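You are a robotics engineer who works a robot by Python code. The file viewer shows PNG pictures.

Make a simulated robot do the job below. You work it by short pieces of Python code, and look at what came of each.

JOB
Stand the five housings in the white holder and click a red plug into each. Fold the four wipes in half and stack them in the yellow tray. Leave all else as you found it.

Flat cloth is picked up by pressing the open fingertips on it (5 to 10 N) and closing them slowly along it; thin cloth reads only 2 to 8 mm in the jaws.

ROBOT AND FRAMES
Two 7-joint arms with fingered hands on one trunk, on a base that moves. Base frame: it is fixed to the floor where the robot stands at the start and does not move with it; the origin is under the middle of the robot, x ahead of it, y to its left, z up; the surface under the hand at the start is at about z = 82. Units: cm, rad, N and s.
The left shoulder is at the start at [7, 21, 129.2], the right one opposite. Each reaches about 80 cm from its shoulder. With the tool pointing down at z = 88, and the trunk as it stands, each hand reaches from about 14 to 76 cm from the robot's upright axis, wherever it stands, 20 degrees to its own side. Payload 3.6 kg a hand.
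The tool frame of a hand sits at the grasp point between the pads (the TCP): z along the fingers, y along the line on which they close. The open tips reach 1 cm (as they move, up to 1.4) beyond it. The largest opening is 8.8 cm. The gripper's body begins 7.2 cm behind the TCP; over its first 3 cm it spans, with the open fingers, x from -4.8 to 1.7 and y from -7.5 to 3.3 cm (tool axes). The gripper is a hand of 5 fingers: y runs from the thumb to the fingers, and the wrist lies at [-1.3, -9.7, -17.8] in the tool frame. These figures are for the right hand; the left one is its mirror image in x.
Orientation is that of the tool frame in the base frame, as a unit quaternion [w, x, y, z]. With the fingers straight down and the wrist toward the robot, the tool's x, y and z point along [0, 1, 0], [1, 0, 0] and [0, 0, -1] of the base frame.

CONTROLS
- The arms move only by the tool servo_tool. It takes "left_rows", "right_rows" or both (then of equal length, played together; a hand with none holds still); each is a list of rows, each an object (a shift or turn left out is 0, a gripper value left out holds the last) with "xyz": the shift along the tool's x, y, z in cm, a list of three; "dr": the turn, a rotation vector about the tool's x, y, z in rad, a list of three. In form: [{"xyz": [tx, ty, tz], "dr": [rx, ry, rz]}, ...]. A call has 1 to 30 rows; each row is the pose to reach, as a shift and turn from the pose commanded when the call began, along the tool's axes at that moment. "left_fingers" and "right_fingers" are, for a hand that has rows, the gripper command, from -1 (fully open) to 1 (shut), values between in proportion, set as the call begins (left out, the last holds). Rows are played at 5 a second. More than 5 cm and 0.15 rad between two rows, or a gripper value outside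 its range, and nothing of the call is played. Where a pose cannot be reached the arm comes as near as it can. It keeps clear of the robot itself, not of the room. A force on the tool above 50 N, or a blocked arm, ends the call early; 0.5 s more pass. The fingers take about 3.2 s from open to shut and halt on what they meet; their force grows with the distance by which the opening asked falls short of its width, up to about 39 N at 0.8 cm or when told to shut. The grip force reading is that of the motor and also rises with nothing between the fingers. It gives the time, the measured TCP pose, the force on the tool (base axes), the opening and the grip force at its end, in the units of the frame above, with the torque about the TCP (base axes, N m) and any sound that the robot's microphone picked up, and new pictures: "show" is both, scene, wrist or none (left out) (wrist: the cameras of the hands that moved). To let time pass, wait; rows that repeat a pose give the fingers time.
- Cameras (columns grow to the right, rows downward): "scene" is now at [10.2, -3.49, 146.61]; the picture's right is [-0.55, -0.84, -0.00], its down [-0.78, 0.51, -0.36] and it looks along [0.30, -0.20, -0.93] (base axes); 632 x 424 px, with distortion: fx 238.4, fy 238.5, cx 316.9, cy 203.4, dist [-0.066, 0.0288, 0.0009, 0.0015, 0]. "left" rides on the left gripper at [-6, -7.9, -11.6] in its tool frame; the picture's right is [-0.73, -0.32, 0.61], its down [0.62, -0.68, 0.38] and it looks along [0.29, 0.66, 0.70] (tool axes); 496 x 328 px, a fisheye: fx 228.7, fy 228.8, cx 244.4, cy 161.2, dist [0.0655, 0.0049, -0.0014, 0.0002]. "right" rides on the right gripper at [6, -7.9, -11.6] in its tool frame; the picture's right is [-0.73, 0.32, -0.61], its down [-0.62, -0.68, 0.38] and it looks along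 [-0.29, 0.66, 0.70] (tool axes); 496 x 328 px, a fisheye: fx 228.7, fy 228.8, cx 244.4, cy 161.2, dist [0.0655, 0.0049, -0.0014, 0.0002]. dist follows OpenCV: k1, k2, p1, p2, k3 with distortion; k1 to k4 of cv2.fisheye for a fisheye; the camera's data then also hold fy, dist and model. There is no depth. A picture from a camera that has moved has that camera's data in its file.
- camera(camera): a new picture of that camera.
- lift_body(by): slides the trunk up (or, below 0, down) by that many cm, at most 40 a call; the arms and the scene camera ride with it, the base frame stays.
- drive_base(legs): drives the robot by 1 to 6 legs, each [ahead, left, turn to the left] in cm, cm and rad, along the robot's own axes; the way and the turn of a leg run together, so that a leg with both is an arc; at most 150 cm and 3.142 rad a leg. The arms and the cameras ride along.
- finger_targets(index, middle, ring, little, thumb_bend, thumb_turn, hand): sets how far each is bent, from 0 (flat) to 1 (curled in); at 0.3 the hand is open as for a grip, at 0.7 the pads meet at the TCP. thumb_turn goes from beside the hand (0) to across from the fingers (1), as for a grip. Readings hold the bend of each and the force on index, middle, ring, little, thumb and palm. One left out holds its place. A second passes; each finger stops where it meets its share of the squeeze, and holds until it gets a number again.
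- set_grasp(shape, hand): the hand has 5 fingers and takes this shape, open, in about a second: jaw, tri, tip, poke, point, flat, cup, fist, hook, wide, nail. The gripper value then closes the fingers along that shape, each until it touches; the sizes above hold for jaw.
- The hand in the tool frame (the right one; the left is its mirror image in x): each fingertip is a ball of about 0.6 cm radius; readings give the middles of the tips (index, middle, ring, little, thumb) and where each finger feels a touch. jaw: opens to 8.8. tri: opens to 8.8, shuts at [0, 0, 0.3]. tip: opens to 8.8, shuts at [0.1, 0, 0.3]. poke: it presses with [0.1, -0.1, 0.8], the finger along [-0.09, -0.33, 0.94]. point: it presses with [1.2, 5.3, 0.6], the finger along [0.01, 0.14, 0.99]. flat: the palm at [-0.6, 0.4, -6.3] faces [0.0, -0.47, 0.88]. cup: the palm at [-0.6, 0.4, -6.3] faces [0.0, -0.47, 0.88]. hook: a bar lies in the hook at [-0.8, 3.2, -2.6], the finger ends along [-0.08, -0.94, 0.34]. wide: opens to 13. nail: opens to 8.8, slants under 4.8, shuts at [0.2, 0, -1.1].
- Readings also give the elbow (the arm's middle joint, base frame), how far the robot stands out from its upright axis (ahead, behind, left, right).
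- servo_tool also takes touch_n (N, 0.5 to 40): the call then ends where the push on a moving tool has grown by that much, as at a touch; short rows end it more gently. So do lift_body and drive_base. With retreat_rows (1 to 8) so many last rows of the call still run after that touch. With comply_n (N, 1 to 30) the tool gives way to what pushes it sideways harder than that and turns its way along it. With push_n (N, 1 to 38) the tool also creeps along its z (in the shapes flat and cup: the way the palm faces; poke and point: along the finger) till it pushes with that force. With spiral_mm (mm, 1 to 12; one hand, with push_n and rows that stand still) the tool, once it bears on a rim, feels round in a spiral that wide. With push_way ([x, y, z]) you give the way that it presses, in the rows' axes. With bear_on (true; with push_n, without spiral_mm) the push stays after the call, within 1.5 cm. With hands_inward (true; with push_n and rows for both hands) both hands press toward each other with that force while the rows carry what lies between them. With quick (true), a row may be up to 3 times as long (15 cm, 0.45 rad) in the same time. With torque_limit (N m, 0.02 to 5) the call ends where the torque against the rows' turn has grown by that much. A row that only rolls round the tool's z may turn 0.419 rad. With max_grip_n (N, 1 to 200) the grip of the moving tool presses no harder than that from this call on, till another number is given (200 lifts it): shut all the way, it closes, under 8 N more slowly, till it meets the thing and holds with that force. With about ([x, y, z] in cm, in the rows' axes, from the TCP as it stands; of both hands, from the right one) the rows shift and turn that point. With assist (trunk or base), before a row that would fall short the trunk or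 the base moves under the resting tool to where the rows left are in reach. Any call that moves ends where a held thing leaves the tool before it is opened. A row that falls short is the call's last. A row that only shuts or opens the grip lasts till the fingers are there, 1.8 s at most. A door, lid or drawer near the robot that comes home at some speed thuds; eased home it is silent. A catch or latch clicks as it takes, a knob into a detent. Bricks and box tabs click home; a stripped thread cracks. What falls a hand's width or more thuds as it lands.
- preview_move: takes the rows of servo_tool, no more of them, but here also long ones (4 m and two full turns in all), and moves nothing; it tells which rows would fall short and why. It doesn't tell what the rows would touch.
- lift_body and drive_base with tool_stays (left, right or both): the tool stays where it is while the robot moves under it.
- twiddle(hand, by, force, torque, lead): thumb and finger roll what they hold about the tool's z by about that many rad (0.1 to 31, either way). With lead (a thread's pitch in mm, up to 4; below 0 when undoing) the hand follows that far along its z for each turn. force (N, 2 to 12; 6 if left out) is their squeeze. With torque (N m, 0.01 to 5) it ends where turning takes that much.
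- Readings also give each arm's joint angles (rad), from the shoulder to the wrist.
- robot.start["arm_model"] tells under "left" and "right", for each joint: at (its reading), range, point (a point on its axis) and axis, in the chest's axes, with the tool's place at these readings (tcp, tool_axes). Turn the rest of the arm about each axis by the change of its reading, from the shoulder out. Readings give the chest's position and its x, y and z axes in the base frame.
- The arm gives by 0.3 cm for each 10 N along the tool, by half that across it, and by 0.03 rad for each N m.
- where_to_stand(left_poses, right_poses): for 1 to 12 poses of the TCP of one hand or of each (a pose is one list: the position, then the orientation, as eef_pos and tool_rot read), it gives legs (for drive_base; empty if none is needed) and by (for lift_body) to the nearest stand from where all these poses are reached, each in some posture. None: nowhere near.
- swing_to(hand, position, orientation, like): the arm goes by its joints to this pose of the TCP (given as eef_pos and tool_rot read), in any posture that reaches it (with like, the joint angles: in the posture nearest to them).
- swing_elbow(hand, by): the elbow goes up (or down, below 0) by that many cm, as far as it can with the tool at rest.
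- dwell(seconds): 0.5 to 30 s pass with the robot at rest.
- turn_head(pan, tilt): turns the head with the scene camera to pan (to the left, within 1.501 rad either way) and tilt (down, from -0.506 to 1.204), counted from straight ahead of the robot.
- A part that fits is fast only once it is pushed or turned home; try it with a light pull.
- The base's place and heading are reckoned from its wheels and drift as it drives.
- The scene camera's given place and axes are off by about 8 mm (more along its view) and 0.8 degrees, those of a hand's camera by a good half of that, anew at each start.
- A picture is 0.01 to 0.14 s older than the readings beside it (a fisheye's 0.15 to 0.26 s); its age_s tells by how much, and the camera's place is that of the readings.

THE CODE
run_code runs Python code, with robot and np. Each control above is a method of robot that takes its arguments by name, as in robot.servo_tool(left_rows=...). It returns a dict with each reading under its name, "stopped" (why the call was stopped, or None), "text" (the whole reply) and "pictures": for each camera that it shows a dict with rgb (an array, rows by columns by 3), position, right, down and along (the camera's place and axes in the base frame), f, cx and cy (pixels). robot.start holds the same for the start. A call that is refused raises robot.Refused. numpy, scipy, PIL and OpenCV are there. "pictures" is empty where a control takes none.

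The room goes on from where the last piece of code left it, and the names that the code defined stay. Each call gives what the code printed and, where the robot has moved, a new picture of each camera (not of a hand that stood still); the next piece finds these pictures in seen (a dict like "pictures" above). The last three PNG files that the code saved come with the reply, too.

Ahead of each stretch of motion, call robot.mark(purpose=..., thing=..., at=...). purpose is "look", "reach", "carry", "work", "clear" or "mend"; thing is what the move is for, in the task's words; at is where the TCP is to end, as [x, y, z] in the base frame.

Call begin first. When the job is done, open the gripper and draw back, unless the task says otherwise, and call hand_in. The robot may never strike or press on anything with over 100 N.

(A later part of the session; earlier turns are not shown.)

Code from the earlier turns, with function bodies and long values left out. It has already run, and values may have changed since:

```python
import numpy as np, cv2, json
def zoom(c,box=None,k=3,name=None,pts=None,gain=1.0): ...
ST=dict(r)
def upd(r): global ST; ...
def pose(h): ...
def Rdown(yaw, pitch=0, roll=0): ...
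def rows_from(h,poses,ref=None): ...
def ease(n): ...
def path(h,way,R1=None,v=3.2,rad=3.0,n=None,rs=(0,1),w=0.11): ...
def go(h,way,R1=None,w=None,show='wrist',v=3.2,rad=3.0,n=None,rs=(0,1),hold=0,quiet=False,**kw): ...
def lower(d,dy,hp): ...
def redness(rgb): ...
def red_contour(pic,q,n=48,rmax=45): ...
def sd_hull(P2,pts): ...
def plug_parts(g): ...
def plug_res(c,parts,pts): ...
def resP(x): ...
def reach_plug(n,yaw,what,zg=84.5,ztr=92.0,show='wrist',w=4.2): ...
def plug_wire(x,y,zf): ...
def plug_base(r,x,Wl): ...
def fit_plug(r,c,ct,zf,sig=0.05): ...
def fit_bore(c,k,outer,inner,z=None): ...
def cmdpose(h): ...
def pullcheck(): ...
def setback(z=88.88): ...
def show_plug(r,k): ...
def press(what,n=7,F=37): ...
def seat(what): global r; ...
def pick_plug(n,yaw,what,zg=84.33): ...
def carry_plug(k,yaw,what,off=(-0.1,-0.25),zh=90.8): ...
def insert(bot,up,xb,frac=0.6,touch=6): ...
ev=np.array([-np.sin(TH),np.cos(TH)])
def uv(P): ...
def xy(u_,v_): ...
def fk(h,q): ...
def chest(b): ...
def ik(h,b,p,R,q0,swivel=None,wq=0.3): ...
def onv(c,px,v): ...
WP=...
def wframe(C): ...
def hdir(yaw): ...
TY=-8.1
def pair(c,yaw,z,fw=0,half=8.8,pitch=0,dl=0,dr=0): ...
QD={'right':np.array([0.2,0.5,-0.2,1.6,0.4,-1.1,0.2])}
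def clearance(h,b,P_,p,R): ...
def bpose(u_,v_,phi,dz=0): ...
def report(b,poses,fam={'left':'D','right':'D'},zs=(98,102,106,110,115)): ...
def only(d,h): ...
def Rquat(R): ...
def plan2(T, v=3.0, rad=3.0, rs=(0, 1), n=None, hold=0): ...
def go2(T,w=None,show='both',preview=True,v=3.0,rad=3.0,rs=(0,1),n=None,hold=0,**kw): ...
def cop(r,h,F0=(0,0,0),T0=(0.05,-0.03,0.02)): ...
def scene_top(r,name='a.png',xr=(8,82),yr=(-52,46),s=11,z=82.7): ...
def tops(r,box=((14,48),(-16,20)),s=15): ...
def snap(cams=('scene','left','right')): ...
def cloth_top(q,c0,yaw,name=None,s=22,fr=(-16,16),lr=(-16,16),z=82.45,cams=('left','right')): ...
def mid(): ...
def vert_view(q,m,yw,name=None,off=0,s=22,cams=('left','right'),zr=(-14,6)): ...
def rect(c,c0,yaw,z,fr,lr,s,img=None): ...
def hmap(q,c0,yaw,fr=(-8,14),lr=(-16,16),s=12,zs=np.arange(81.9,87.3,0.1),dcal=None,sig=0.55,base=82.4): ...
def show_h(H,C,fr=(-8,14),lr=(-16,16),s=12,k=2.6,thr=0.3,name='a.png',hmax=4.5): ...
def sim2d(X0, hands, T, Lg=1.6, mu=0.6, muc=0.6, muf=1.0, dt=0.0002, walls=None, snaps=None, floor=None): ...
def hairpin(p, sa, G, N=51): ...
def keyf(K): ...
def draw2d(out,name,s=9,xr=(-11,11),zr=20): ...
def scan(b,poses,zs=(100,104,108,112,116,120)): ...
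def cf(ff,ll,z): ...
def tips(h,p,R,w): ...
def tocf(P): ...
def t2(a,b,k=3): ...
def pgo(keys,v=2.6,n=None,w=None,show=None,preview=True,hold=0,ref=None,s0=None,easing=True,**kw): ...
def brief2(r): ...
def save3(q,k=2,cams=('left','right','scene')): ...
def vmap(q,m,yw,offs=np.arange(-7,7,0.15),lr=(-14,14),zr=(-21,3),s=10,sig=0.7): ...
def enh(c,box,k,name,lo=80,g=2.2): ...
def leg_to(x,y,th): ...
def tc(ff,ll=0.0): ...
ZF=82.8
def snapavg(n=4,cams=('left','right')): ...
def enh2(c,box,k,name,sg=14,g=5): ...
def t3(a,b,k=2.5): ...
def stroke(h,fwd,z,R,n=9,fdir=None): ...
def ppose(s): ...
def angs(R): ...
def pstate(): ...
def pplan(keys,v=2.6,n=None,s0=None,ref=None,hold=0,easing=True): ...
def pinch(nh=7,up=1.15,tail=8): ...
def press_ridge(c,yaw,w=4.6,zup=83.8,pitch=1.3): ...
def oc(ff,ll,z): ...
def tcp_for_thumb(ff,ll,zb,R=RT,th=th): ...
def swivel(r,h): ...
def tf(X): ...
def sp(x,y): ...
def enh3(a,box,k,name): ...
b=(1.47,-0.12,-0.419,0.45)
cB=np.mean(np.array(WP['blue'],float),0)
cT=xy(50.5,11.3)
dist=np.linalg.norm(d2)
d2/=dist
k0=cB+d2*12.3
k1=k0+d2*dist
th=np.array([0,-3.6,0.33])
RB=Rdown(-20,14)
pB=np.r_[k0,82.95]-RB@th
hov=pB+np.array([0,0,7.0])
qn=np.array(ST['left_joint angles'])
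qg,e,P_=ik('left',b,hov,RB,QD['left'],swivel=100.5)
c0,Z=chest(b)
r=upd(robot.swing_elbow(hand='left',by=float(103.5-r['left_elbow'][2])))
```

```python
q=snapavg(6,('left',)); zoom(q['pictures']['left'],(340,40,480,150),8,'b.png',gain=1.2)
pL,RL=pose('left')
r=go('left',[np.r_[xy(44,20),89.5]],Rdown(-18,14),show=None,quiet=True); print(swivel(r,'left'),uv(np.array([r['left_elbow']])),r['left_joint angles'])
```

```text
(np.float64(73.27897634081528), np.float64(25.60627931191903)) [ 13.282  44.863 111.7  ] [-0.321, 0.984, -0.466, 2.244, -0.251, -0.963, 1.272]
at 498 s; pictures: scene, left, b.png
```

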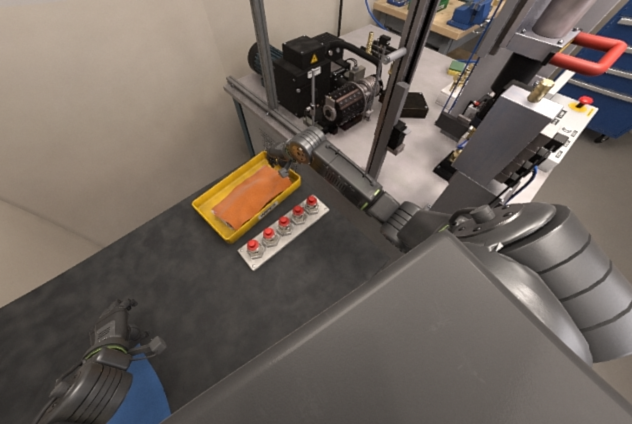

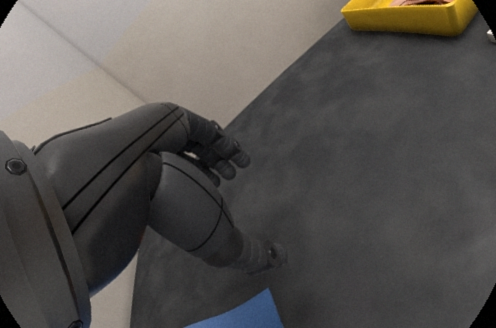

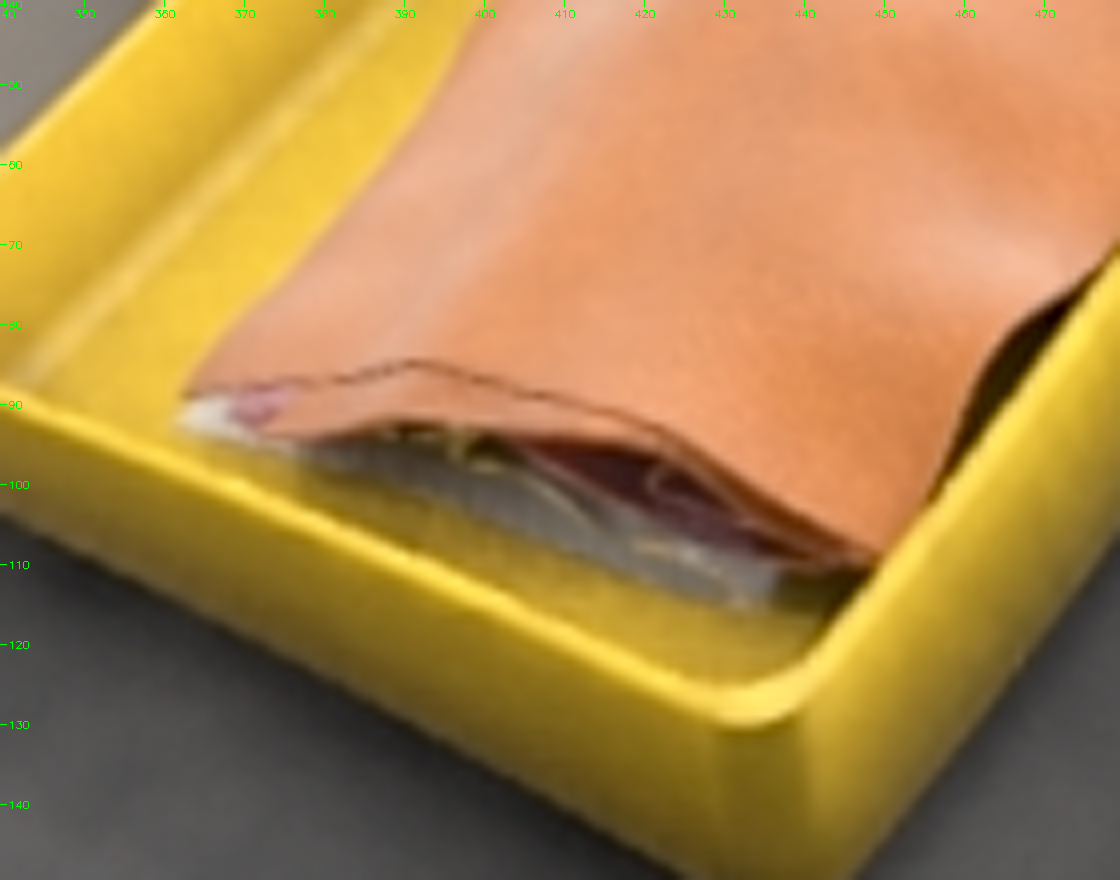

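```python
print(r['text'])
pL,RL=pose('left'); qn=np.array(ST['left_joint angles'])
for z in (111.7,109,107,105,103,102,101,100):
    qn,e,P_=ik('left',b,pL,RL,qn,swivel=z,wq=0.03); cl=clearance('left',b,P_,pL,RL); print(z,round(e,2),uv(P_[3][None,:]).round(1),qn.round(2),{k:round(float(v),1) for k,v in cl.items()})
```

```text
clock: 497.9
left_eef_pos: [47.5, 8.8, 89.49]
left_tool_rot: [0.099, 0.802, 0.584, 0.073]
left_contact_force: [-0.6, 0.3, -0.4]
left_wrist_torque: [-0.03, -0.09, 0.01]
left_gripper_width: 5.97
left_grasp_force: 0.1
left_shape: jaw
left_bend: [0.43, 0.43, 0.43, 0.43, 0.43, 0.99]
left_finger forces: [0.0, 0.1, 0.0, 0.0, 0.0, 0.0]
left_fingertips: [[-0.45, 3.55, 0.41], [0.86, 3.61, 0.28], [2.27, 3.57, -0.02], [3.51, 3.84, -1.06], [0.0, -3.74, 0.16]]
left_joint angles: [-0.321, 0.984, -0.466, 2.244, -0.251, -0.963, 1.272]
left_elbow: [23.6, 40.4, 111.7]
right_eef_pos: [46.86, -42.51, 92.34]
right_tool_rot: [0.05, 0.752, 0.655, 0.045]
right_contact_force: [-0.6, 0.4, -0.9]
right_wrist_torque: [-0.04, -0.14, -0.05]
right_gripper_width: 2.67
right_grasp_force: 0.0
right_shape: jaw
right_bend: [0.59, 0.59, 0.59, 0.59, 0.57, 1.0]
right_finger forces: [0.0, 0.1, 0.0, 0.0, 0.1, 0.1]
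right_fingertips: [[0.51, 1.77, 0.34], [-0.84, 1.74, 0.3], [-2.26, 1.88, 0.03], [-3.72, 2.0, -1.03], [-0.07, -1.89, 0.23]]
right_joint angles: [0.36, 0.408, -0.312, 1.606, 0.476, -1.04, 0.03]
right_elbow: [6.1, -37.5, 104.0]
left joints allow a turn about the tool's z of: [0.873, -1.047]
trunk travel left (down, up): [-83.3, 10.7]
robot x, y, heading: [1.47, -0.12, -0.419]
stands out: [64.0, 27.0, 54.0, 39.0]
chest position: [1.66, 0.0, 129.66]
chest axes: [[0.9126, -0.4088, -0.0017], [0.4088, 0.9126, -0.0004], [0.0017, -0.0004, 1.0]]
head pan, tilt: [-0.55, 1.0]
stops so far: 1
111.7 0.0 [ 13.6  44.9 111.7] [-0.31  0.99 -0.48  2.24 -0.24 -0.97  1.28] {'wall': 0.1, 'rail': 5.2, 'mach': 61.4, 'tab': 16.4, 'hous': 30.2}
109 0.0 [ 10.2  42.7 109. ] [-0.42  0.83 -0.3   2.24 -0.2  -0.93  1.06] {'wall': 2.3, 'rail': 2.1, 'mach': 61.4, 'tab': 16.4, 'hous': 30.2}
107 0.0 [  7.7  40.3 107. ] [-0.46  0.7  -0.2   2.24 -0.15 -0.9   0.89] {'wall': 4.7, 'rail': 1.1, 'mach': 61.4, 'tab': 16.4, 'hous': 30.2}
105 0.0 [  5.3  37.1 105. ] [-0.49  0.55 -0.1   2.24 -0.09 -0.88  0.68] {'wall': 7.9, 'rail': 1.8, 'mach': 61.4, 'tab': 16.4, 'hous': 30.2}
103 0.0 [  3.1  32.5 103. ] [-0.5   0.36  0.01  2.24 -0.01 -0.87  0.43] {'wall': 12.5, 'rail': 4.9, 'mach': 61.4, 'tab': 15.4, 'hous': 30.2}
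102 0.0 [  2.1  29.2 102. ] [-0.5   0.24  0.07  2.24  0.04 -0.88  0.26] {'wall': 15.8, 'rail': 7.8, 'mach': 61.4, 'tab': 14.9, 'hous': 30.2}
101 0.0 [  1.4  23.8 101. ] [-0.47  0.05  0.17  2.24  0.12 -0.89  0.  ] {'wall': 21.2, 'rail': 12.9, 'mach': 61.4, 'tab': 14.3, 'hous': 30.2}
100 0.0 [  1.6  18.6 100.7] [-0.43 -0.13  0.27  2.24  0.19 -0.92 -0.24] {'wall': 25.1, 'rail': 18.0, 'mach': 60.1, 'tab': 14.0, 'hous': 30.2}
at 498 s; pictures: none, as the robot has not moved
```

```python
k0=xy(39.3,26.7); RB=Rdown(-18,14); pB=np.r_[k0,82.95]-RB@th
k1=k0+(cT-cB); pE=np.r_[k1,82.95]-RB@th
for dz in (0,5,9):
    bb=(1.47,-0.12,-0.419,0.45+dz); print('dz',dz)
    for nm,(p_,R_) in (('now',(pL,RL)),('start',(pB,RB)),('end',(pE,RB))):
        qn=np.array(ST['left_joint angles']); o=[]
        for z in (114,111,108,106,104,102,101,100):
            qn,e,P_=ik('left',bb,p_,R_,qn,swivel=z+dz*0.75,wq=0.03); cl=clearance('left',bb,P_,p_,R_); U=uv(P_[3][None,:]); o.append('(%.0f,%.0f,%.0f) w%.0f r%.0f%s'%(*U,cl['wall'],cl['rail'],'' if e<0.1 else ' X'))
        print(' ',nm,'j4 %.2f'%qn[3],' '.join(o))
```

```text
dz 0
  now j4 2.24 (17,46,114) w-1 r8 (13,44,111) w1 r4 (9,42,108) w3 r1 (6,39,106) w6 r1 (4,35,104) w10 r3 (2,29,102) w16 r8 (1,24,101) w21 r13 (2,19,101) w25 r18
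  start j4 2.05 (11,46,114) w-1 r7 (7,44,111) w1 r4 (4,40,108) w5 r2 (2,37,106) w8 r3 (1,32,104) w13 r5 (0,26,102) w19 r11 (1,22,101) w19 r15 (3,15,100) w19 r19
  end j4 1.26 (38,25,114) w20 r28 (36,26,111) w19 r26 (34,25,108) w20 r24 (32,24,106) w21 r23 (29,23,104) w22 r22 (26,19,102) w25 r23 (24,15,101) w25 r25 (24,15,101) w25 r25
dz 5
  now j4 2.08 (18,45,118) w-0 r12 (13,43,115) w2 r8 (9,40,112) w5 r5 (6,37,110) w8 r5 (3,32,108) w13 r8 (1,19,106) w25 r18 (1,19,106) w25 r19 (1,19,106) w25 r19
  start j4 1.86 (14,46,118) w-1 r11 (9,43,115) w2 r7 (5,39,112) w6 r6 (3,35,110) w10 r6 (1,30,108) w15 r9 (1,22,106) w19 r16 (4,15,105) w19 r19 (4,15,105) w19 r19
  end j4 1.04 (38,22,118) w23 r32 (36,23,115) w22 r29 (33,23,112) w22 r27 (30,22,110) w23 r25 (27,19,108) w25 r25 (25,14,107) w25 r27 (25,14,107) w25 r27 (25,14,107) w25 r27
dz 9
  now j4 1.93 (20,44,121) w1 r16 (14,42,118) w3 r11 (9,39,115) w6 r9 (6,35,113) w10 r9 (3,29,111) w16 r12 (2,19,110) w25 r20 (2,19,110) w25 r20 (2,19,110) w25 r20
  start j4 1.70 (17,44,121) w1 r14 (11,43,118) w2 r11 (6,39,115) w6 r9 (4,34,113) w11 r9 (2,29,111) w16 r12 (4,17,109) w19 r19 (5,16,109) w19 r19 (5,16,109) w19 r19
  end j4 0.79 (37,18,121) w25 r35 (35,19,118) w25 r32 (32,19,115) w25 r30 (29,17,113) w25 r29 (26,14,112) w25 r30 (26,14,112) w25 r30 (26,14,112) w25 r30 (26,14,112) w25 r30
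at 498 s; pictures: none, as the robot has not moved
```

```python
r=upd(robot.lift_body(by=5)); print(uv(np.array([r['left_elbow']])),r['stopped'])
r=upd(robot.swing_elbow(hand='left',by=-10)); print(uv(np.array([r['left_elbow']])),swivel(r,'left'),r['stopped'])
r=go('left',[pB+np.array([0,0,4.0])-np.r_[ev,0]*1.0],RB,show=None,quiet=True); print(uv(np.array([r['left_elbow']])),swivel(r,'left'),r['stopped'])
q=snapavg(2,('left',)); cloth_top(q,xy(39.3,26.7),-13.8,'a.png',cams=('left',),fr=(-10,12),lr=(-12,12));
```

```text
[ 13.5    44.814 116.8  ] None
[  2.014  29.533 107.2  ] (np.float64(24.62859602335411), np.float64(25.743693852303526)) None
[  0.79   32.836 109.1  ] (np.float64(43.513822829780686), np.float64(23.767024115915174)) None
at 502 s; pictures: scene, right, left, a.png
```

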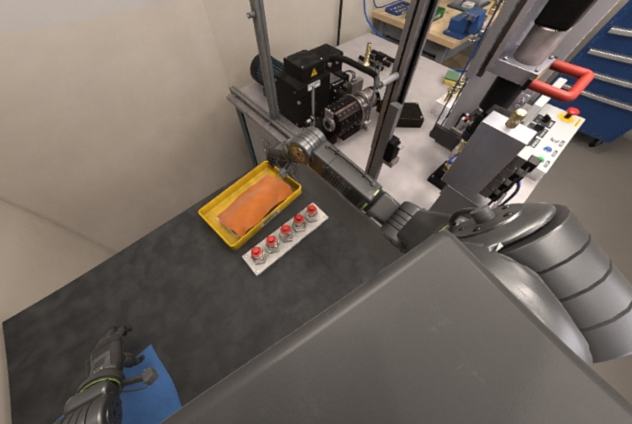

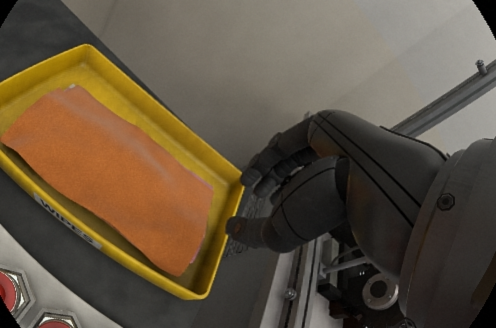

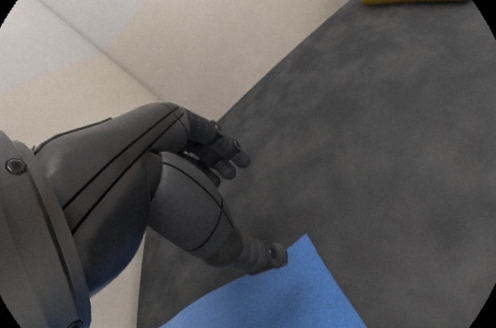

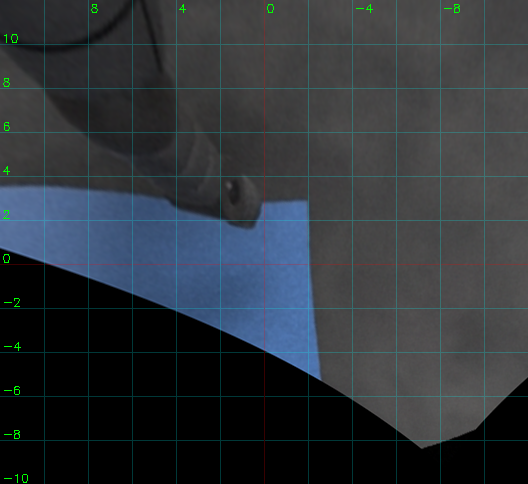

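```python
k0=xy(39.1,27.4); pB=np.r_[k0,82.95]-RB@th
r=go('left',[pB+np.array([0,0,0.25])],RB,show=None,quiet=True,v=1.6)
dn=list(map(float,RB.T@np.array([0,0,-1.0])))
r=upd(robot.servo_tool(left_rows=[{}]*4,push_n=7,push_way=dn)); brief2(r)
if r['left_contact_force'][2]<4: r=upd(robot.servo_tool(left_rows=[{}]*2,push_n=7,push_way=dn)); brief2(r)
pc,Rc=cmdpose('left'); d=np.r_[xy(21.0,-25.0),0]
robot.mark(purpose='carry',thing='blue wipe',at=[float(x) for x in pc+d])
rows=rows_from('left',[(pc+d*e,Rc) for e in ease(24)],(pc,Rc)); print(robot.preview_move(left_rows=rows)['text'][:100])
r=upd(robot.servo_tool(left_rows=rows,push_n=7,push_way=dn)); brief2(r)
q=snapavg(2,('left','scene')); scene_top(q,'a.png',xr=(20,82),yr=(-40,35),s=13);
```

```text
t 504.4 stopped: None | state [47.2, -13.2, 90.6, -0.9, 10.8, 29.4, -6.7, -17.2, -7.5, -0.1]
  left [47.69, 16.17, 83.9] F [-1.1, 0.9, 8.7] T [0.05, 0.31, -0.03] w 5.9 g 0.1 j4 1.85 j6 -0.43 elbow uv [1.6, 33.0, 108.9]
  right [46.79, -42.58, 97.33] F [-0.4, 0.1, -1.1] T [0.0, -0.13, -0.03] w 2.67 g 0.0 j4 1.60 j6 -1.04 elbow uv [14.9, -35.0, 109.0]
  >> robot x, y, heading: [1.46, -0.12, -0.419]
  >> chest position: [1.49, -0.05, 134.7]
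every row is in reach
left fingertips at the last pose, as now bent (base frame): [[65.4, -14.6, 84.
t 509.8 stopped: None | state [54.4, -27.8, 90.6, -27.4, 10.8, 16.7, -6.7, 8.9, 19.0, -0.3]
  left [62.1, -12.98, 83.9] F [-2.6, 5.0, 5.5] T [0.0, 0.13, -0.17] w 5.82 g 0.1 j4 1.09 j6 -0.55 elbow uv [22.8, 12.6, 106.7]
  right [46.78, -42.57, 97.37] F [-0.3, -0.3, -0.8] T [0.04, -0.1, -0.01] w 2.67 g 0.0 j4 1.61 j6 -1.04 elbow uv [14.9, -35.0, 108.9]
  >> robot x, y, heading: [1.46, -0.12, -0.419]
  >> chest position: [1.56, -0.07, 134.64]
at 510 s; pictures: scene, left, a.png
```

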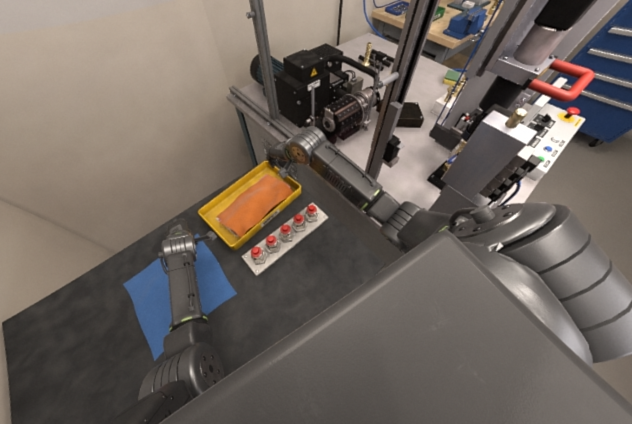

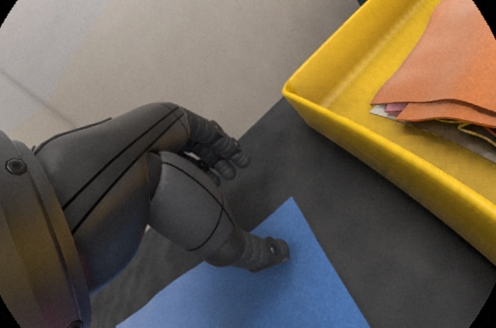

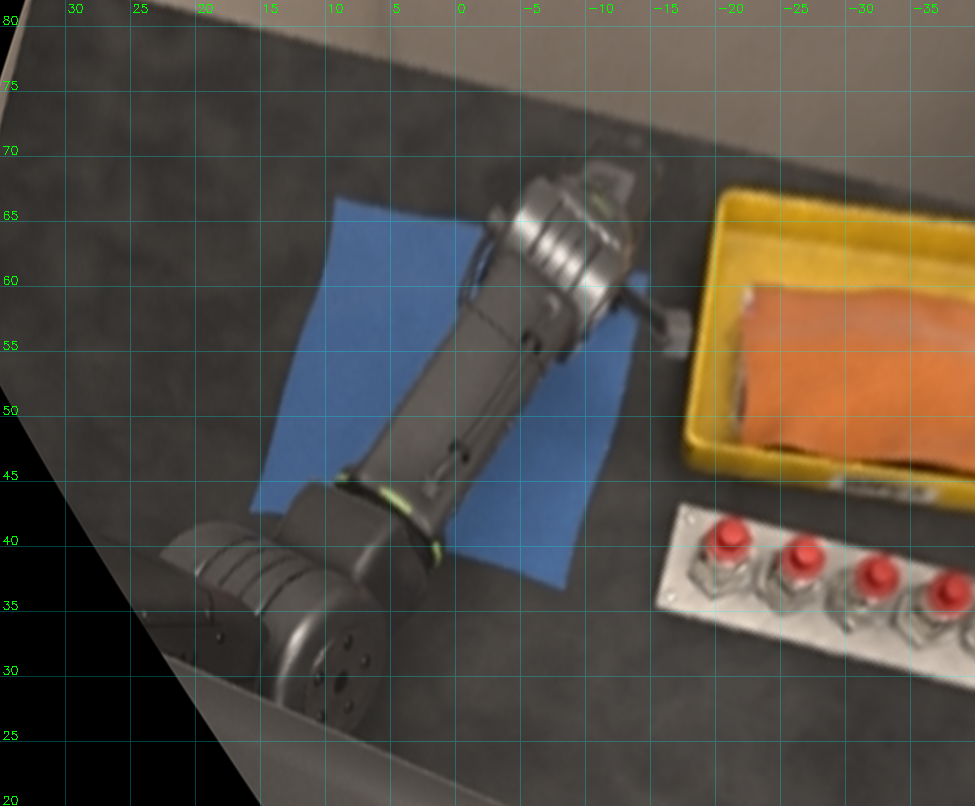

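```python
q=snapavg(6,('left',)); zoom(q['pictures']['left'],(350,60,496,190),8,'b.png',gain=1.3)
WB=np.array([(42.7,15.8),(66.8,9.3),(61.1,-14.6),(36.7,-8.3)]); cB=WB.mean(0); yB=-14.4; fB,lB=hdir(yB)
def bc(ff,ll,z): return np.r_[cB+fB*ff+lB*ll,z]
RP=Rdown(yB,18); th=np.array([0,-3.65,0.3])
tp={h:bc(-4.6,s_*8.8,82.95)-RP@th for h,s_ in (('left',1),('right',-1))}; print(tp)
bb=(1.47,-0.12,-0.419,5.45)
scan(bb,{h:(tp[h],RP) for h in tp},zs=(102,106,110,114))
for cc,zz,pp in ((tc(6.3,-0.7),ZF+15,15),(tc(6,-0.7),ZF+12,16),(tc(-4,-0.7),ZF+4.7,14),(tc(-6.4,-0.7),ZF+7,8)):
    scan(bb,ppose(np.r_[cc,zz,TY,pp,8.9,0,0,0,0]),zs=(102,108,114))
```

```text
{'left': array([52.83 ,  9.377, 84.363]), 'right': array([48.454, -7.67 , 84.363])}
   left z104 u6 v19 j4 1.8 j6 -0.52 tab 10 | z105 u6 v28 j4 1.8 j6 -0.49 rail 10 | z109 u12 v38 j4 1.8 j6 -0.62 rail 5 | z113 u17 v42 j4 1.8 j6 -0.77 wall 3
   right z105 u12 v-15 j4 1.2 j6 -0.79 tab 10 | z105 u12 v-15 j4 1.2 j6 -0.78 tab 10 | z107 u9 v-10 j4 1.2 j6 -0.58 tab 10
   left z112 u29 v7 j4 1.0 j6 -1.05 hous 18 | z113 u33 v11 j4 1.0 j6 -1.16 hous 19
   right z112 u25 v-26 j4 1.0 j6 -0.83 mach 12 | z113 u25 v-32 j4 1.0 j6 -0.72 mach 10
   left z112 u29 v7 j4 0.9 j6 -0.97 hous 15 | z113 u33 v11 j4 0.9 j6 -1.10 hous 16
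   right z112 u25 v-26 j4 1.0 j6 -0.72 mach 12 | z113 u24 v-32 j4 1.0 j6 -0.59 mach 9
   left z108 u22 v9 j4 1.1 j6 -1.03 hous 7 | z108 u23 v9 j4 1.1 j6 -1.04 hous 7 | z113 u34 v13 j4 1.1 j6 -1.27 hous 7
   right z106 u16 v-25 j4 1.2 j6 -0.73 hous 7 | z107 u15 v-32 j4 1.2 j6 -0.61 hous 7 | z113 u18 v-40 j4 1.2 j6 -0.42 mach 2
   left z107 u22 v9 j4 1.2 j6 -1.19 hous 10 | z107 u24 v11 j4 1.2 j6 -1.25 hous 10 | z113 u34 v15 j4 1.2 j6 -1.38 hous 10
   right z106 u15 v-25 j4 1.4 j6 -0.96 hous 11 | z107 u14 v-33 j4 1.4 j6 -0.83 mach 9 | z113 u16 v-41 j4 1.4 j6 -0.64 mach 1
at 510 s; pictures: b.png
```

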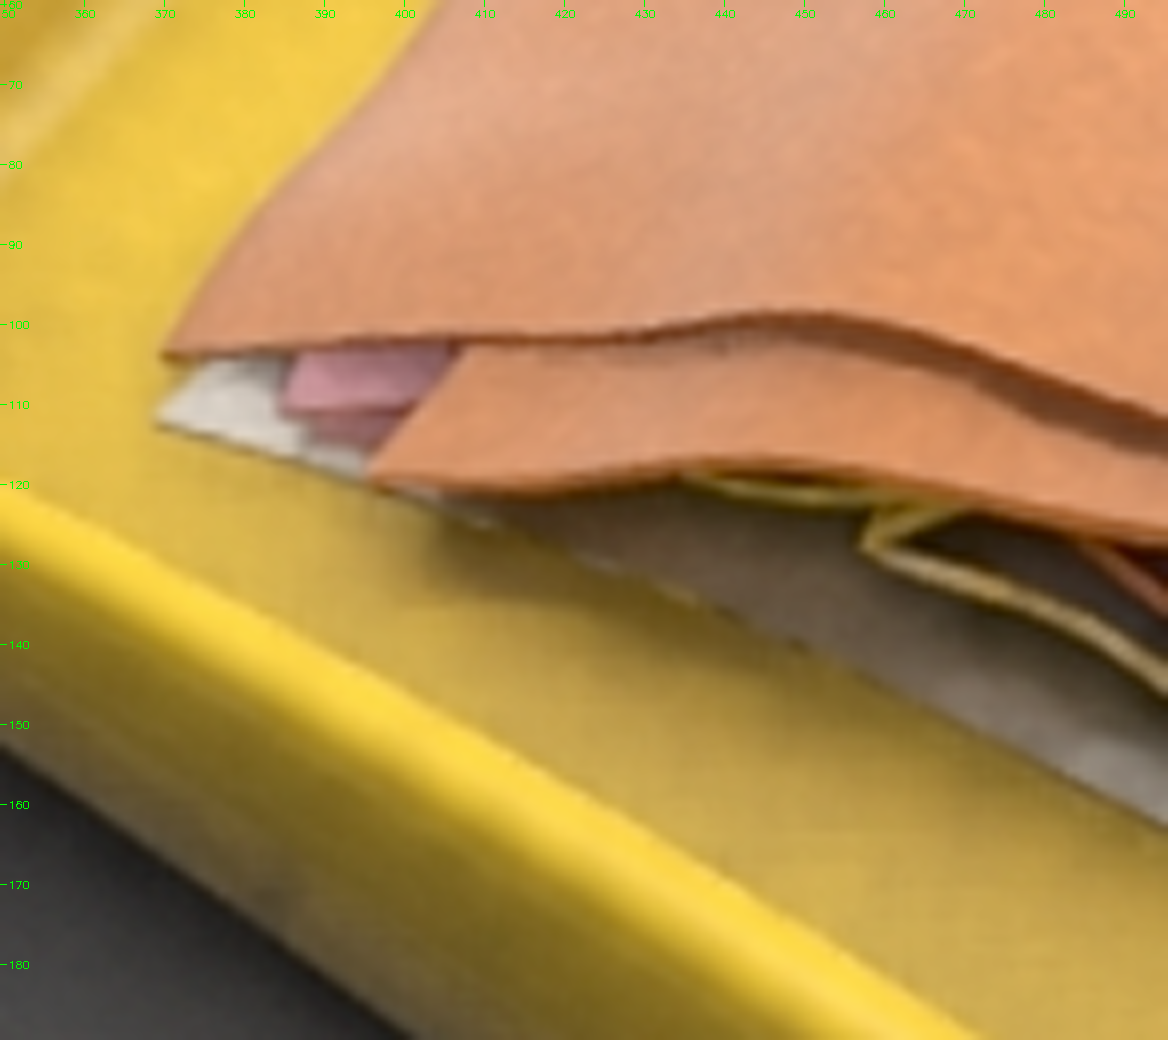

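```python
robot.mark(purpose='reach',thing='blue wipe',at=[float(x) for x in (tp['left']+tp['right'])/2])
pL=pose('left')[0]; pR=pose('right')[0]; up=np.array([0,0,1.0])
T={'left':([pL+up*4.0,tp['left']+up*4.5,tp['left']+up*2.0],RP),'right':([np.r_[48.5,-24,97.0],tp['right']+up*9.0,tp['right']+up*2.0],RP)}
r=go2(T,w=6.0,show=None,v=3.0,rad=3.0); print(r['stopped'],swivel(r,'left'),swivel(r,'right'))
q=snapavg(2,('left','right','scene')); cloth_top(q,cB,yB,'a.png',z=82.4); scene_top(q,'b.png',xr=(20,82),yr=(-40,35),s=13);
```

```text
t 515.2 stopped: None
left [52.79, 9.39, 85.91] yaw -14.1 z-axis [ 0.301 -0.081 -0.95 ] F [-1.0, 0.6, -0.1] T [-0.04, -0.08, 0.03] w 5.93 g 0.1 ff [0.1, 0.0, 0.1, 0.0, 0.1, 0.0]
   tips [[-0.45, 3.55, 0.41], [0.86, 3.61, 0.28], [2.27, 3.57, -0.02], [3.51, 3.84, -1.06], [0.01, -3.73, 0.15]] q [-0.344, 0.414, -0.119, 1.819, -0.253, -0.567, 0.752] elbow [15.1, 30.1, 107.1]
right [48.49, -7.71, 86.3] yaw -14.3 z-axis [ 0.298 -0.074 -0.952] F [-0.4, -0.5, -1.1] T [0.02, -0.13, 0.05] w 5.75 g 0.0 ff [0.0, 0.1, 0.1, 0.0, 0.1, 0.0]
   tips [[0.53, 3.6, 0.33], [-0.97, 3.57, 0.29], [-2.23, 3.6, 0.01], [-3.64, 3.82, -1.02], [-0.06, -3.69, 0.28]] q [0.377, -0.028, -1.218, 1.278, -0.578, -1.019, 1.318] elbow [11.8, -23.7, 106.59]
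  >> left joints allow a turn about the tool's z of: [1.047, -0.698]
  >> right joints allow a turn about the tool's z of: [0.175, -1.571]
  >> stops so far: 1
elbows uv [[7.5, 32.8, 107.1], [17.1, -20.2, 106.6]]
None (np.float64(37.32842518854813), np.float64(21.736666797798083)) (np.float64(-27.214267846480485), np.float64(15.670472276872946))
at 515 s; pictures: scene, right, left, a.png, b.png
```

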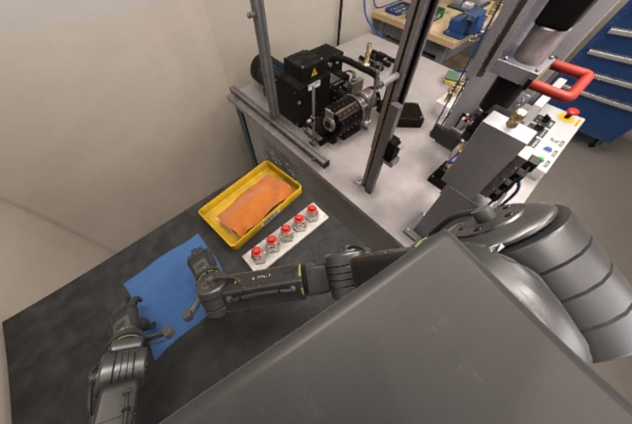

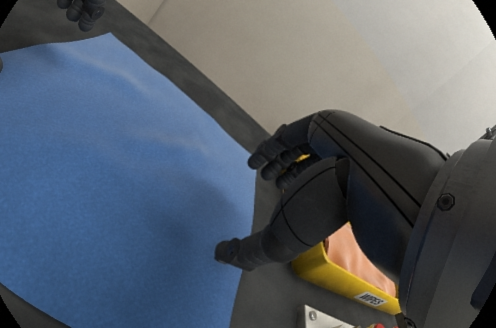

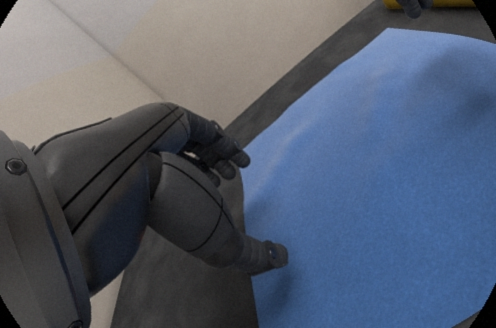

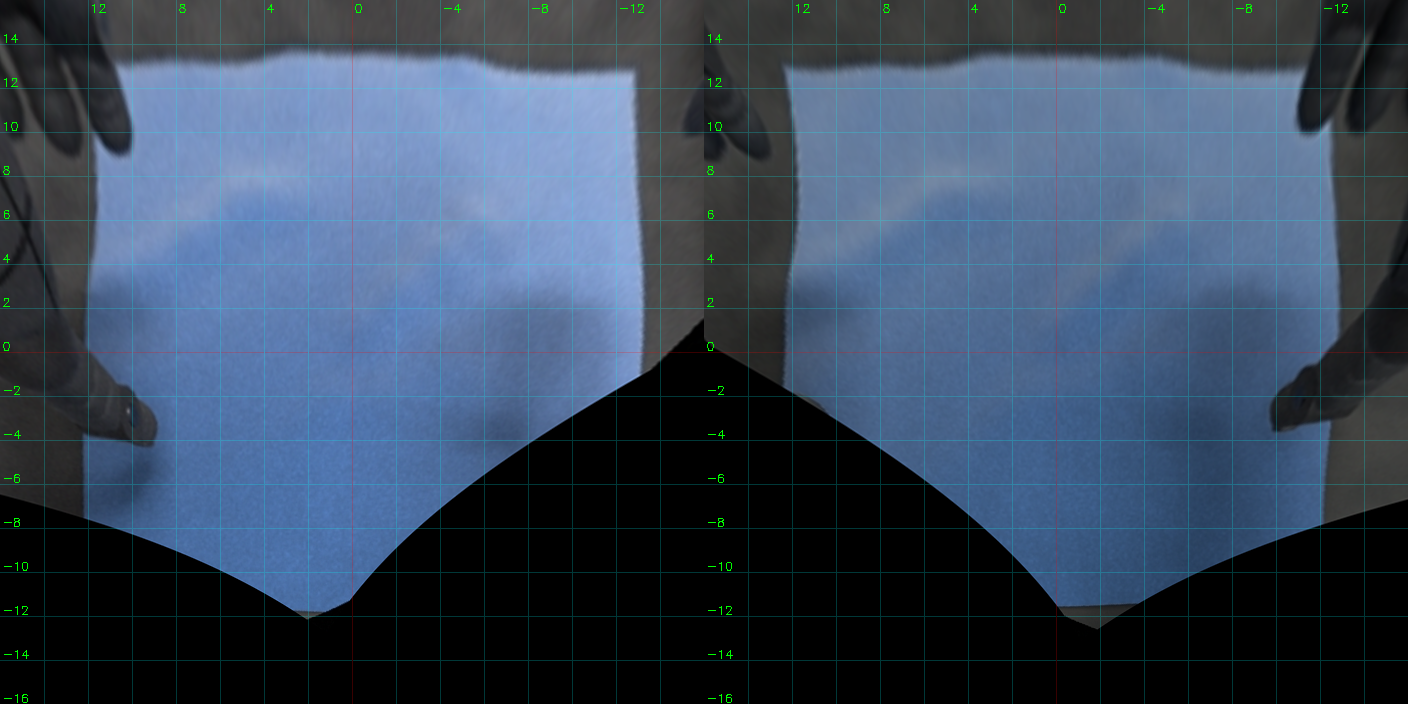

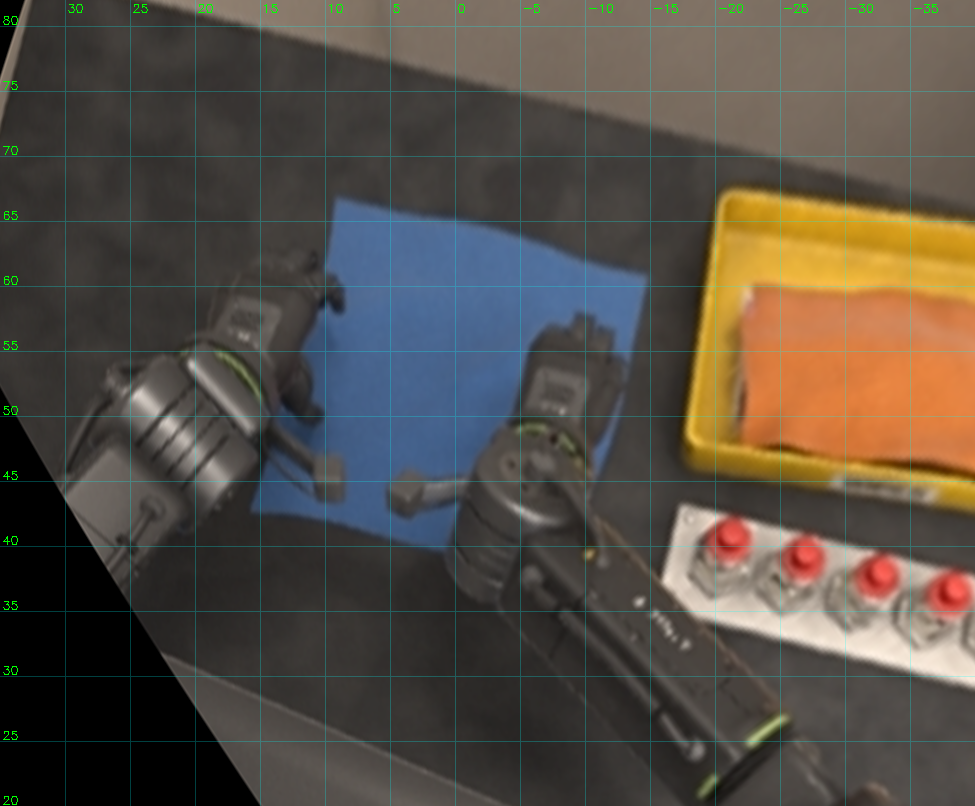

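```python
tp={h:bc(-4.1,-0.3+s_*8.8,82.95)-RP@th for h,s_ in (('left',1),('right',-1))}
robot.mark(purpose='work',thing='blue wipe',at=[float(x) for x in bc(3.0,-0.3,83.4)])
a={h+'_rows':rows_from(h,path(h,[tp[h]+up*0.15],RP,n=3),cmdpose(h)) for h in tp}
r=upd(robot.servo_tool(**a))
dn=list(map(float,RP.T@np.array([0,0,-1.0])))
r=upd(robot.servo_tool(left_rows=[{}]*4,right_rows=[{}]*4,push_n=7,push_way=dn)); brief2(r)
if min(r['left_contact_force'][2],r['right_contact_force'][2])<4: r=upd(robot.servo_tool(left_rows=[{}]*2,right_rows=[{}]*2,push_n=7,push_way=dn)); brief2(r)
a={}
for h in tp:
    pc,Rc=cmdpose(h); a[h+'_rows']=rows_from(h,[(pc+np.r_[fB,0]*6.1*e,Rc) for e in ease(10)],(pc,Rc))
r=upd(robot.servo_tool(**a)); brief2(r)
q=snapavg(3,('left','right','scene')); save3(q,2,('left','right')); cloth_top(q,cB,yB,'a.png',z=82.4);
```

```text
t 518.0 stopped: None | state [50.9, 0.5, 84.2, -14.3, 17.9, 8.8, -0.0, 0.2, 0.1, 0.1]
  left [53.11, 9.01, 84.16] F [-1.4, 0.4, 9.6] T [0.04, 0.25, 0.01] w 6.04 g 0.1 j4 1.73 j6 -0.52 elbow uv [8.2, 31.9, 106.6]
  right [48.78, -8.02, 84.18] F [-1.3, -0.6, 8.4] T [0.09, 0.21, 0.06] w 5.96 g 0.1 j4 1.16 j6 -0.99 elbow uv [18.8, -20.1, 107.4]
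  >> robot x, y, heading: [1.46, -0.12, -0.419]
  >> chest position: [1.38, 0.1, 134.68]
t 520.5 stopped: None | state [56.8, -1.0, 84.2, -14.3, 17.8, 8.8, -0.1, 0.1, -0.0, 0.0]
  left [58.97, 7.5, 84.09] F [-4.2, 0.1, 6.7] T [-0.02, 0.09, 0.07] w 5.76 g 0.0 j4 1.55 j6 -0.53 elbow uv [14.1, 31.4, 106.2]
  right [54.65, -9.49, 84.23] F [-3.8, 1.3, 7.5] T [0.12, 0.2, 0.0] w 6.2 g 0.1 j4 0.85 j6 -0.87 elbow uv [24.1, -17.6, 111.3]
  >> robot x, y, heading: [1.47, -0.12, -0.419]
  >> chest position: [1.39, 0.12, 134.69]
at 521 s; pictures: scene, right, left, left_o.png, right_o.png, a.png
```

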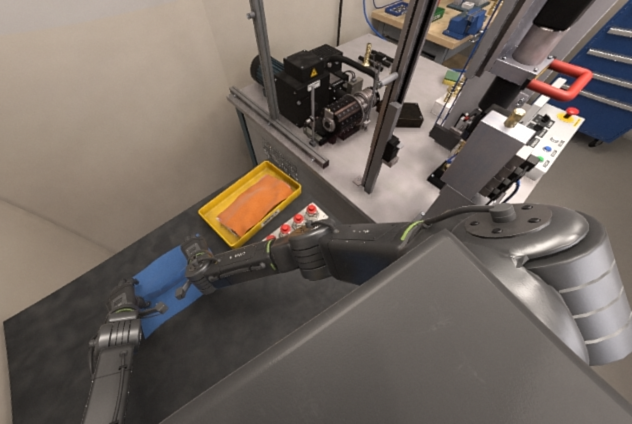

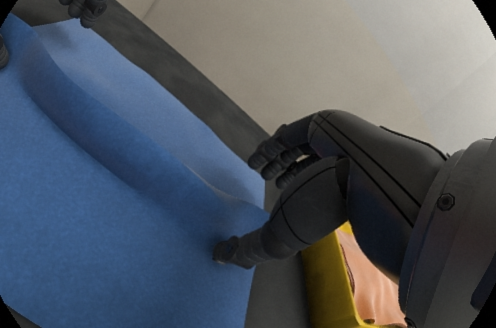

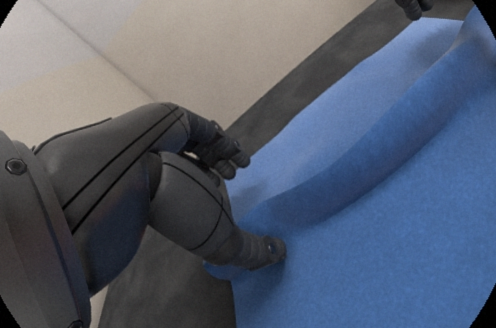

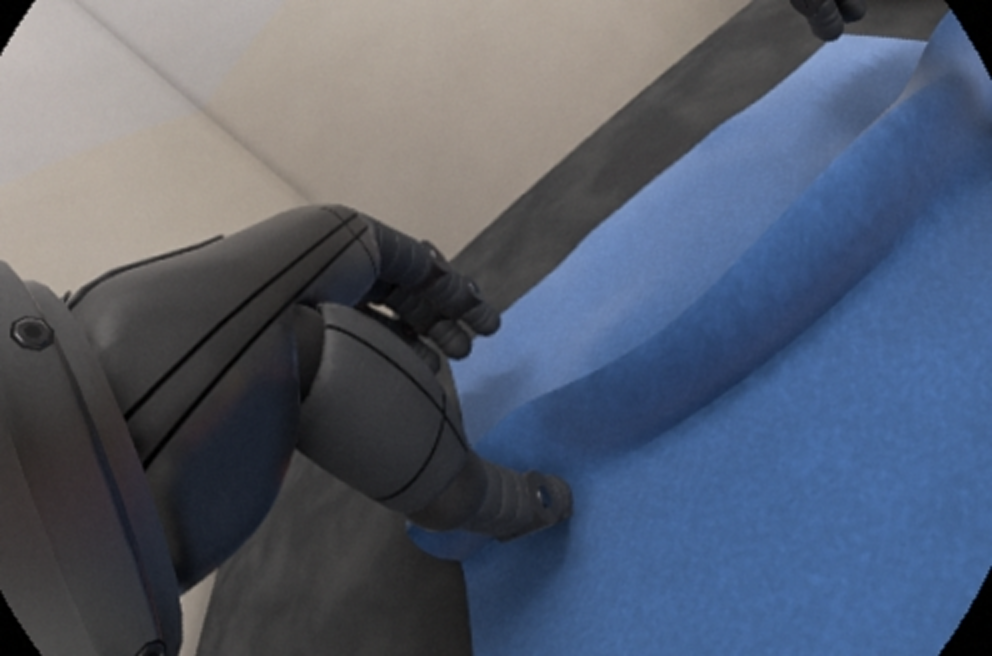

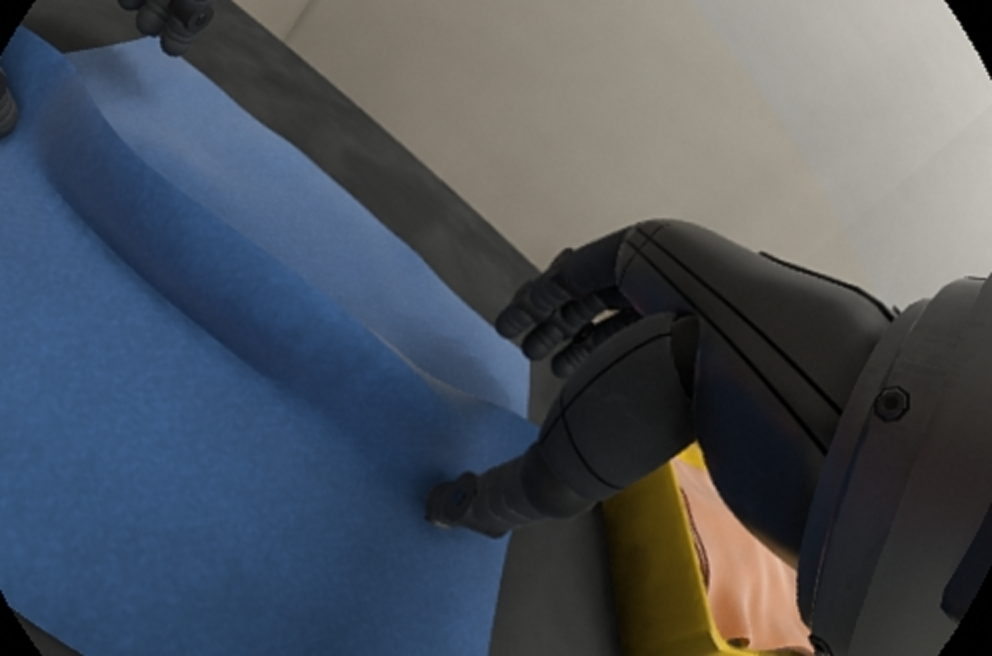

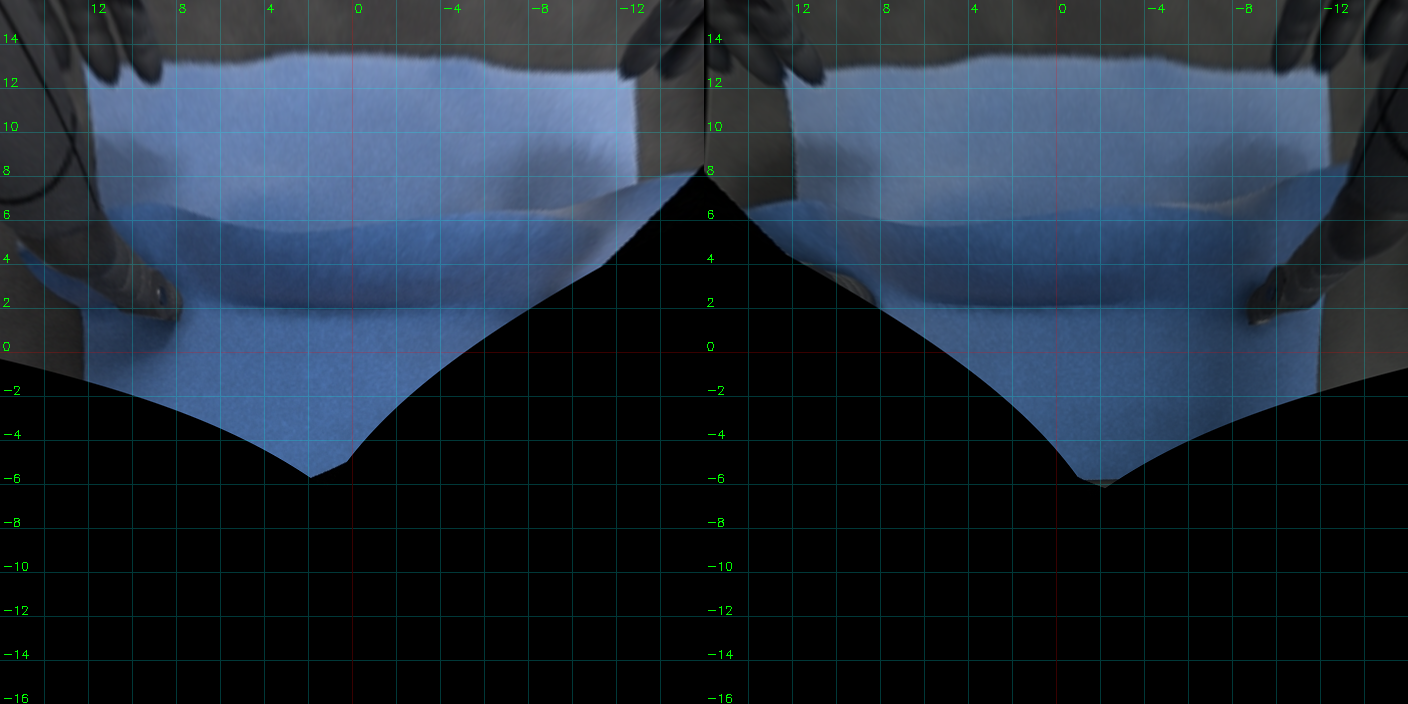

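```python
TH_={}
for h in tp:
    p_,R_=pose(h); t_=p_+R_@np.array(ST[h+'_fingertips'][4]); TH_[h]=((t_[:2]-cB)@fB,(t_[:2]-cB)@lB); print(h,np.round(TH_[h],2),t_[2].round(2))
a={}; LV={}
for h in tp:
    ps=[]
    for e in ease(6):
        R_=Rdown(yB,18-16.5*e); ps.append((bc(TH_[h][0]-0.35*e,TH_[h][1],83.1)-R_@np.array([0,-3.65,0.32]),R_))
    LV[h]=ps[-1]; a[h+'_rows']=rows_from(h,ps,cmdpose(h))
print(LV['left'][0],LV['right'][0]); print(robot.preview_move(**a)['text'])
scan(bb,LV,zs=(108,112,116))
```

```text
left [2.13 8.4 ] 82.89
right [ 1.62 -8.91] 82.82
[59.167  7.334 83.515] [54.367 -9.301 83.515]
every row is in reach
left fingertips at the last pose, as now bent (base frame): [[62.5, 5.9, 83.3], [62.9, 7.3, 83.4], [63.2, 8.7, 83.7], [63.7, 9.8, 84.8], [55.9, 8.1, 83.1]]
right fingertips at the last pose, as now bent (base frame): [[58.0, -9.7, 83.3], [57.6, -11.1, 83.3], [57.3, -12.4, 83.6], [57.1, -13.7, 84.7], [50.7, -8.3, 83.0]]
   left z107 u19 v33 j4 1.5 j6 -0.83 rail 10 | z111 u23 v37 j4 1.5 j6 -0.79 wall 8 | z115 u26 v39 j4 1.5 j6 -0.75 wall 6
   right z111 u21 v-12 j4 0.8 j6 -0.80 hous 11 | z111 u24 v-15 j4 0.8 j6 -0.86 hous 11 | z115 u28 v-17 j4 0.8 j6 -0.85 hous 11
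at 521 s; pictures: scene
```

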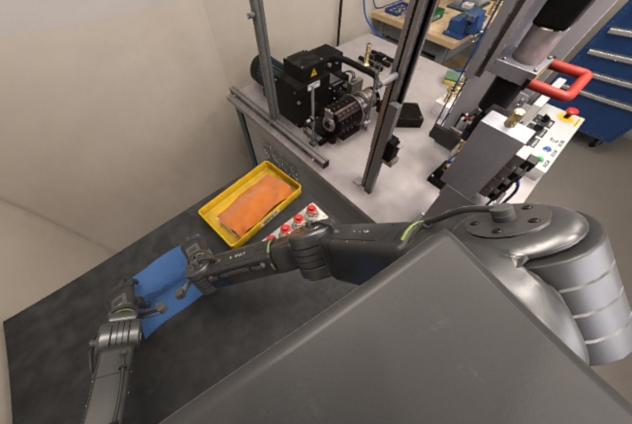

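```python
r=upd(robot.servo_tool(**a)); brief2(r)
a={}
for h in tp:
    p_,R_=pose(h); f0=(p_[:2]-cB)@fB; l0=(p_[:2]-cB)@lB
    a[h+'_rows']=rows_from(h,[(bc(f0+(3.35-f0)*min(1,(i+1)/9),l0,83.38),Rdown(yB,1.5)) for i in range(15)],cmdpose(h)); a[h+'_fingers']=1
r=upd(robot.servo_tool(**a,max_grip_n=20)); brief2(r); print(r['left_fingertips'],r['right_fingertips'])
q=snapavg(3); save3(q,2,('left','right')); cloth_top(q,cB,yB,'a.png',z=82.4);
```

```text
t 522.4 stopped: None | state [56.8, -1.0, 83.5, -15.9, 1.7, 8.7, 0.1, 1.5, 1.5, 0.0]
  left [59.16, 7.38, 83.55] F [0.2, 0.8, 0.4] T [-0.06, 0.06, -0.04] w 6.08 g 0.0 j4 1.53 j6 -0.83 elbow uv [18.8, 33.3, 107.8]
  right [54.41, -9.29, 83.43] F [-0.4, 0.0, -0.2] T [0.0, -0.07, -0.01] w 5.95 g 0.0 j4 0.77 j6 -0.87 elbow uv [26.0, -16.4, 113.2]
  >> robot x, y, heading: [1.46, -0.12, -0.419]
  >> chest position: [1.8, 0.09, 134.62]
t 525.7 stopped: None | state [55.0, -0.4, 83.4, -14.3, 1.7, 8.7, -0.0, -0.1, -0.1, -0.2]
  left [57.18, 7.95, 83.36] F [-0.5, 1.2, -0.1] T [-0.13, -0.07, -0.06] w 0.0 g 19.9 j4 1.59 j6 -0.84 elbow uv [17.2, 33.9, 107.8]
  right [52.9, -8.84, 83.4] F [-0.4, 0.0, 0.8] T [0.03, -0.09, 0.0] w 0.0 g 20.0 j4 0.87 j6 -0.93 elbow uv [25.8, -17.7, 112.7]
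  >> robot x, y, heading: [1.46, -0.12, -0.419]
  >> chest position: [1.74, 0.1, 134.7]
[[-0.64, 0.46, 0.41], [0.77, 0.28, 0.41], [2.26, -0.13, 0.04], [3.48, 0.04, -1.04], [-0.1, -0.8, 0.21]] [[0.67, 0.37, 0.39], [-1.05, 0.0, 0.47], [-2.24, -0.17, 0.05], [-3.57, 0.07, -1.03], [-0.01, -0.7, 0.43]]
at 526 s; pictures: scene, right, left, left_o.png, right_o.png, a.png
```

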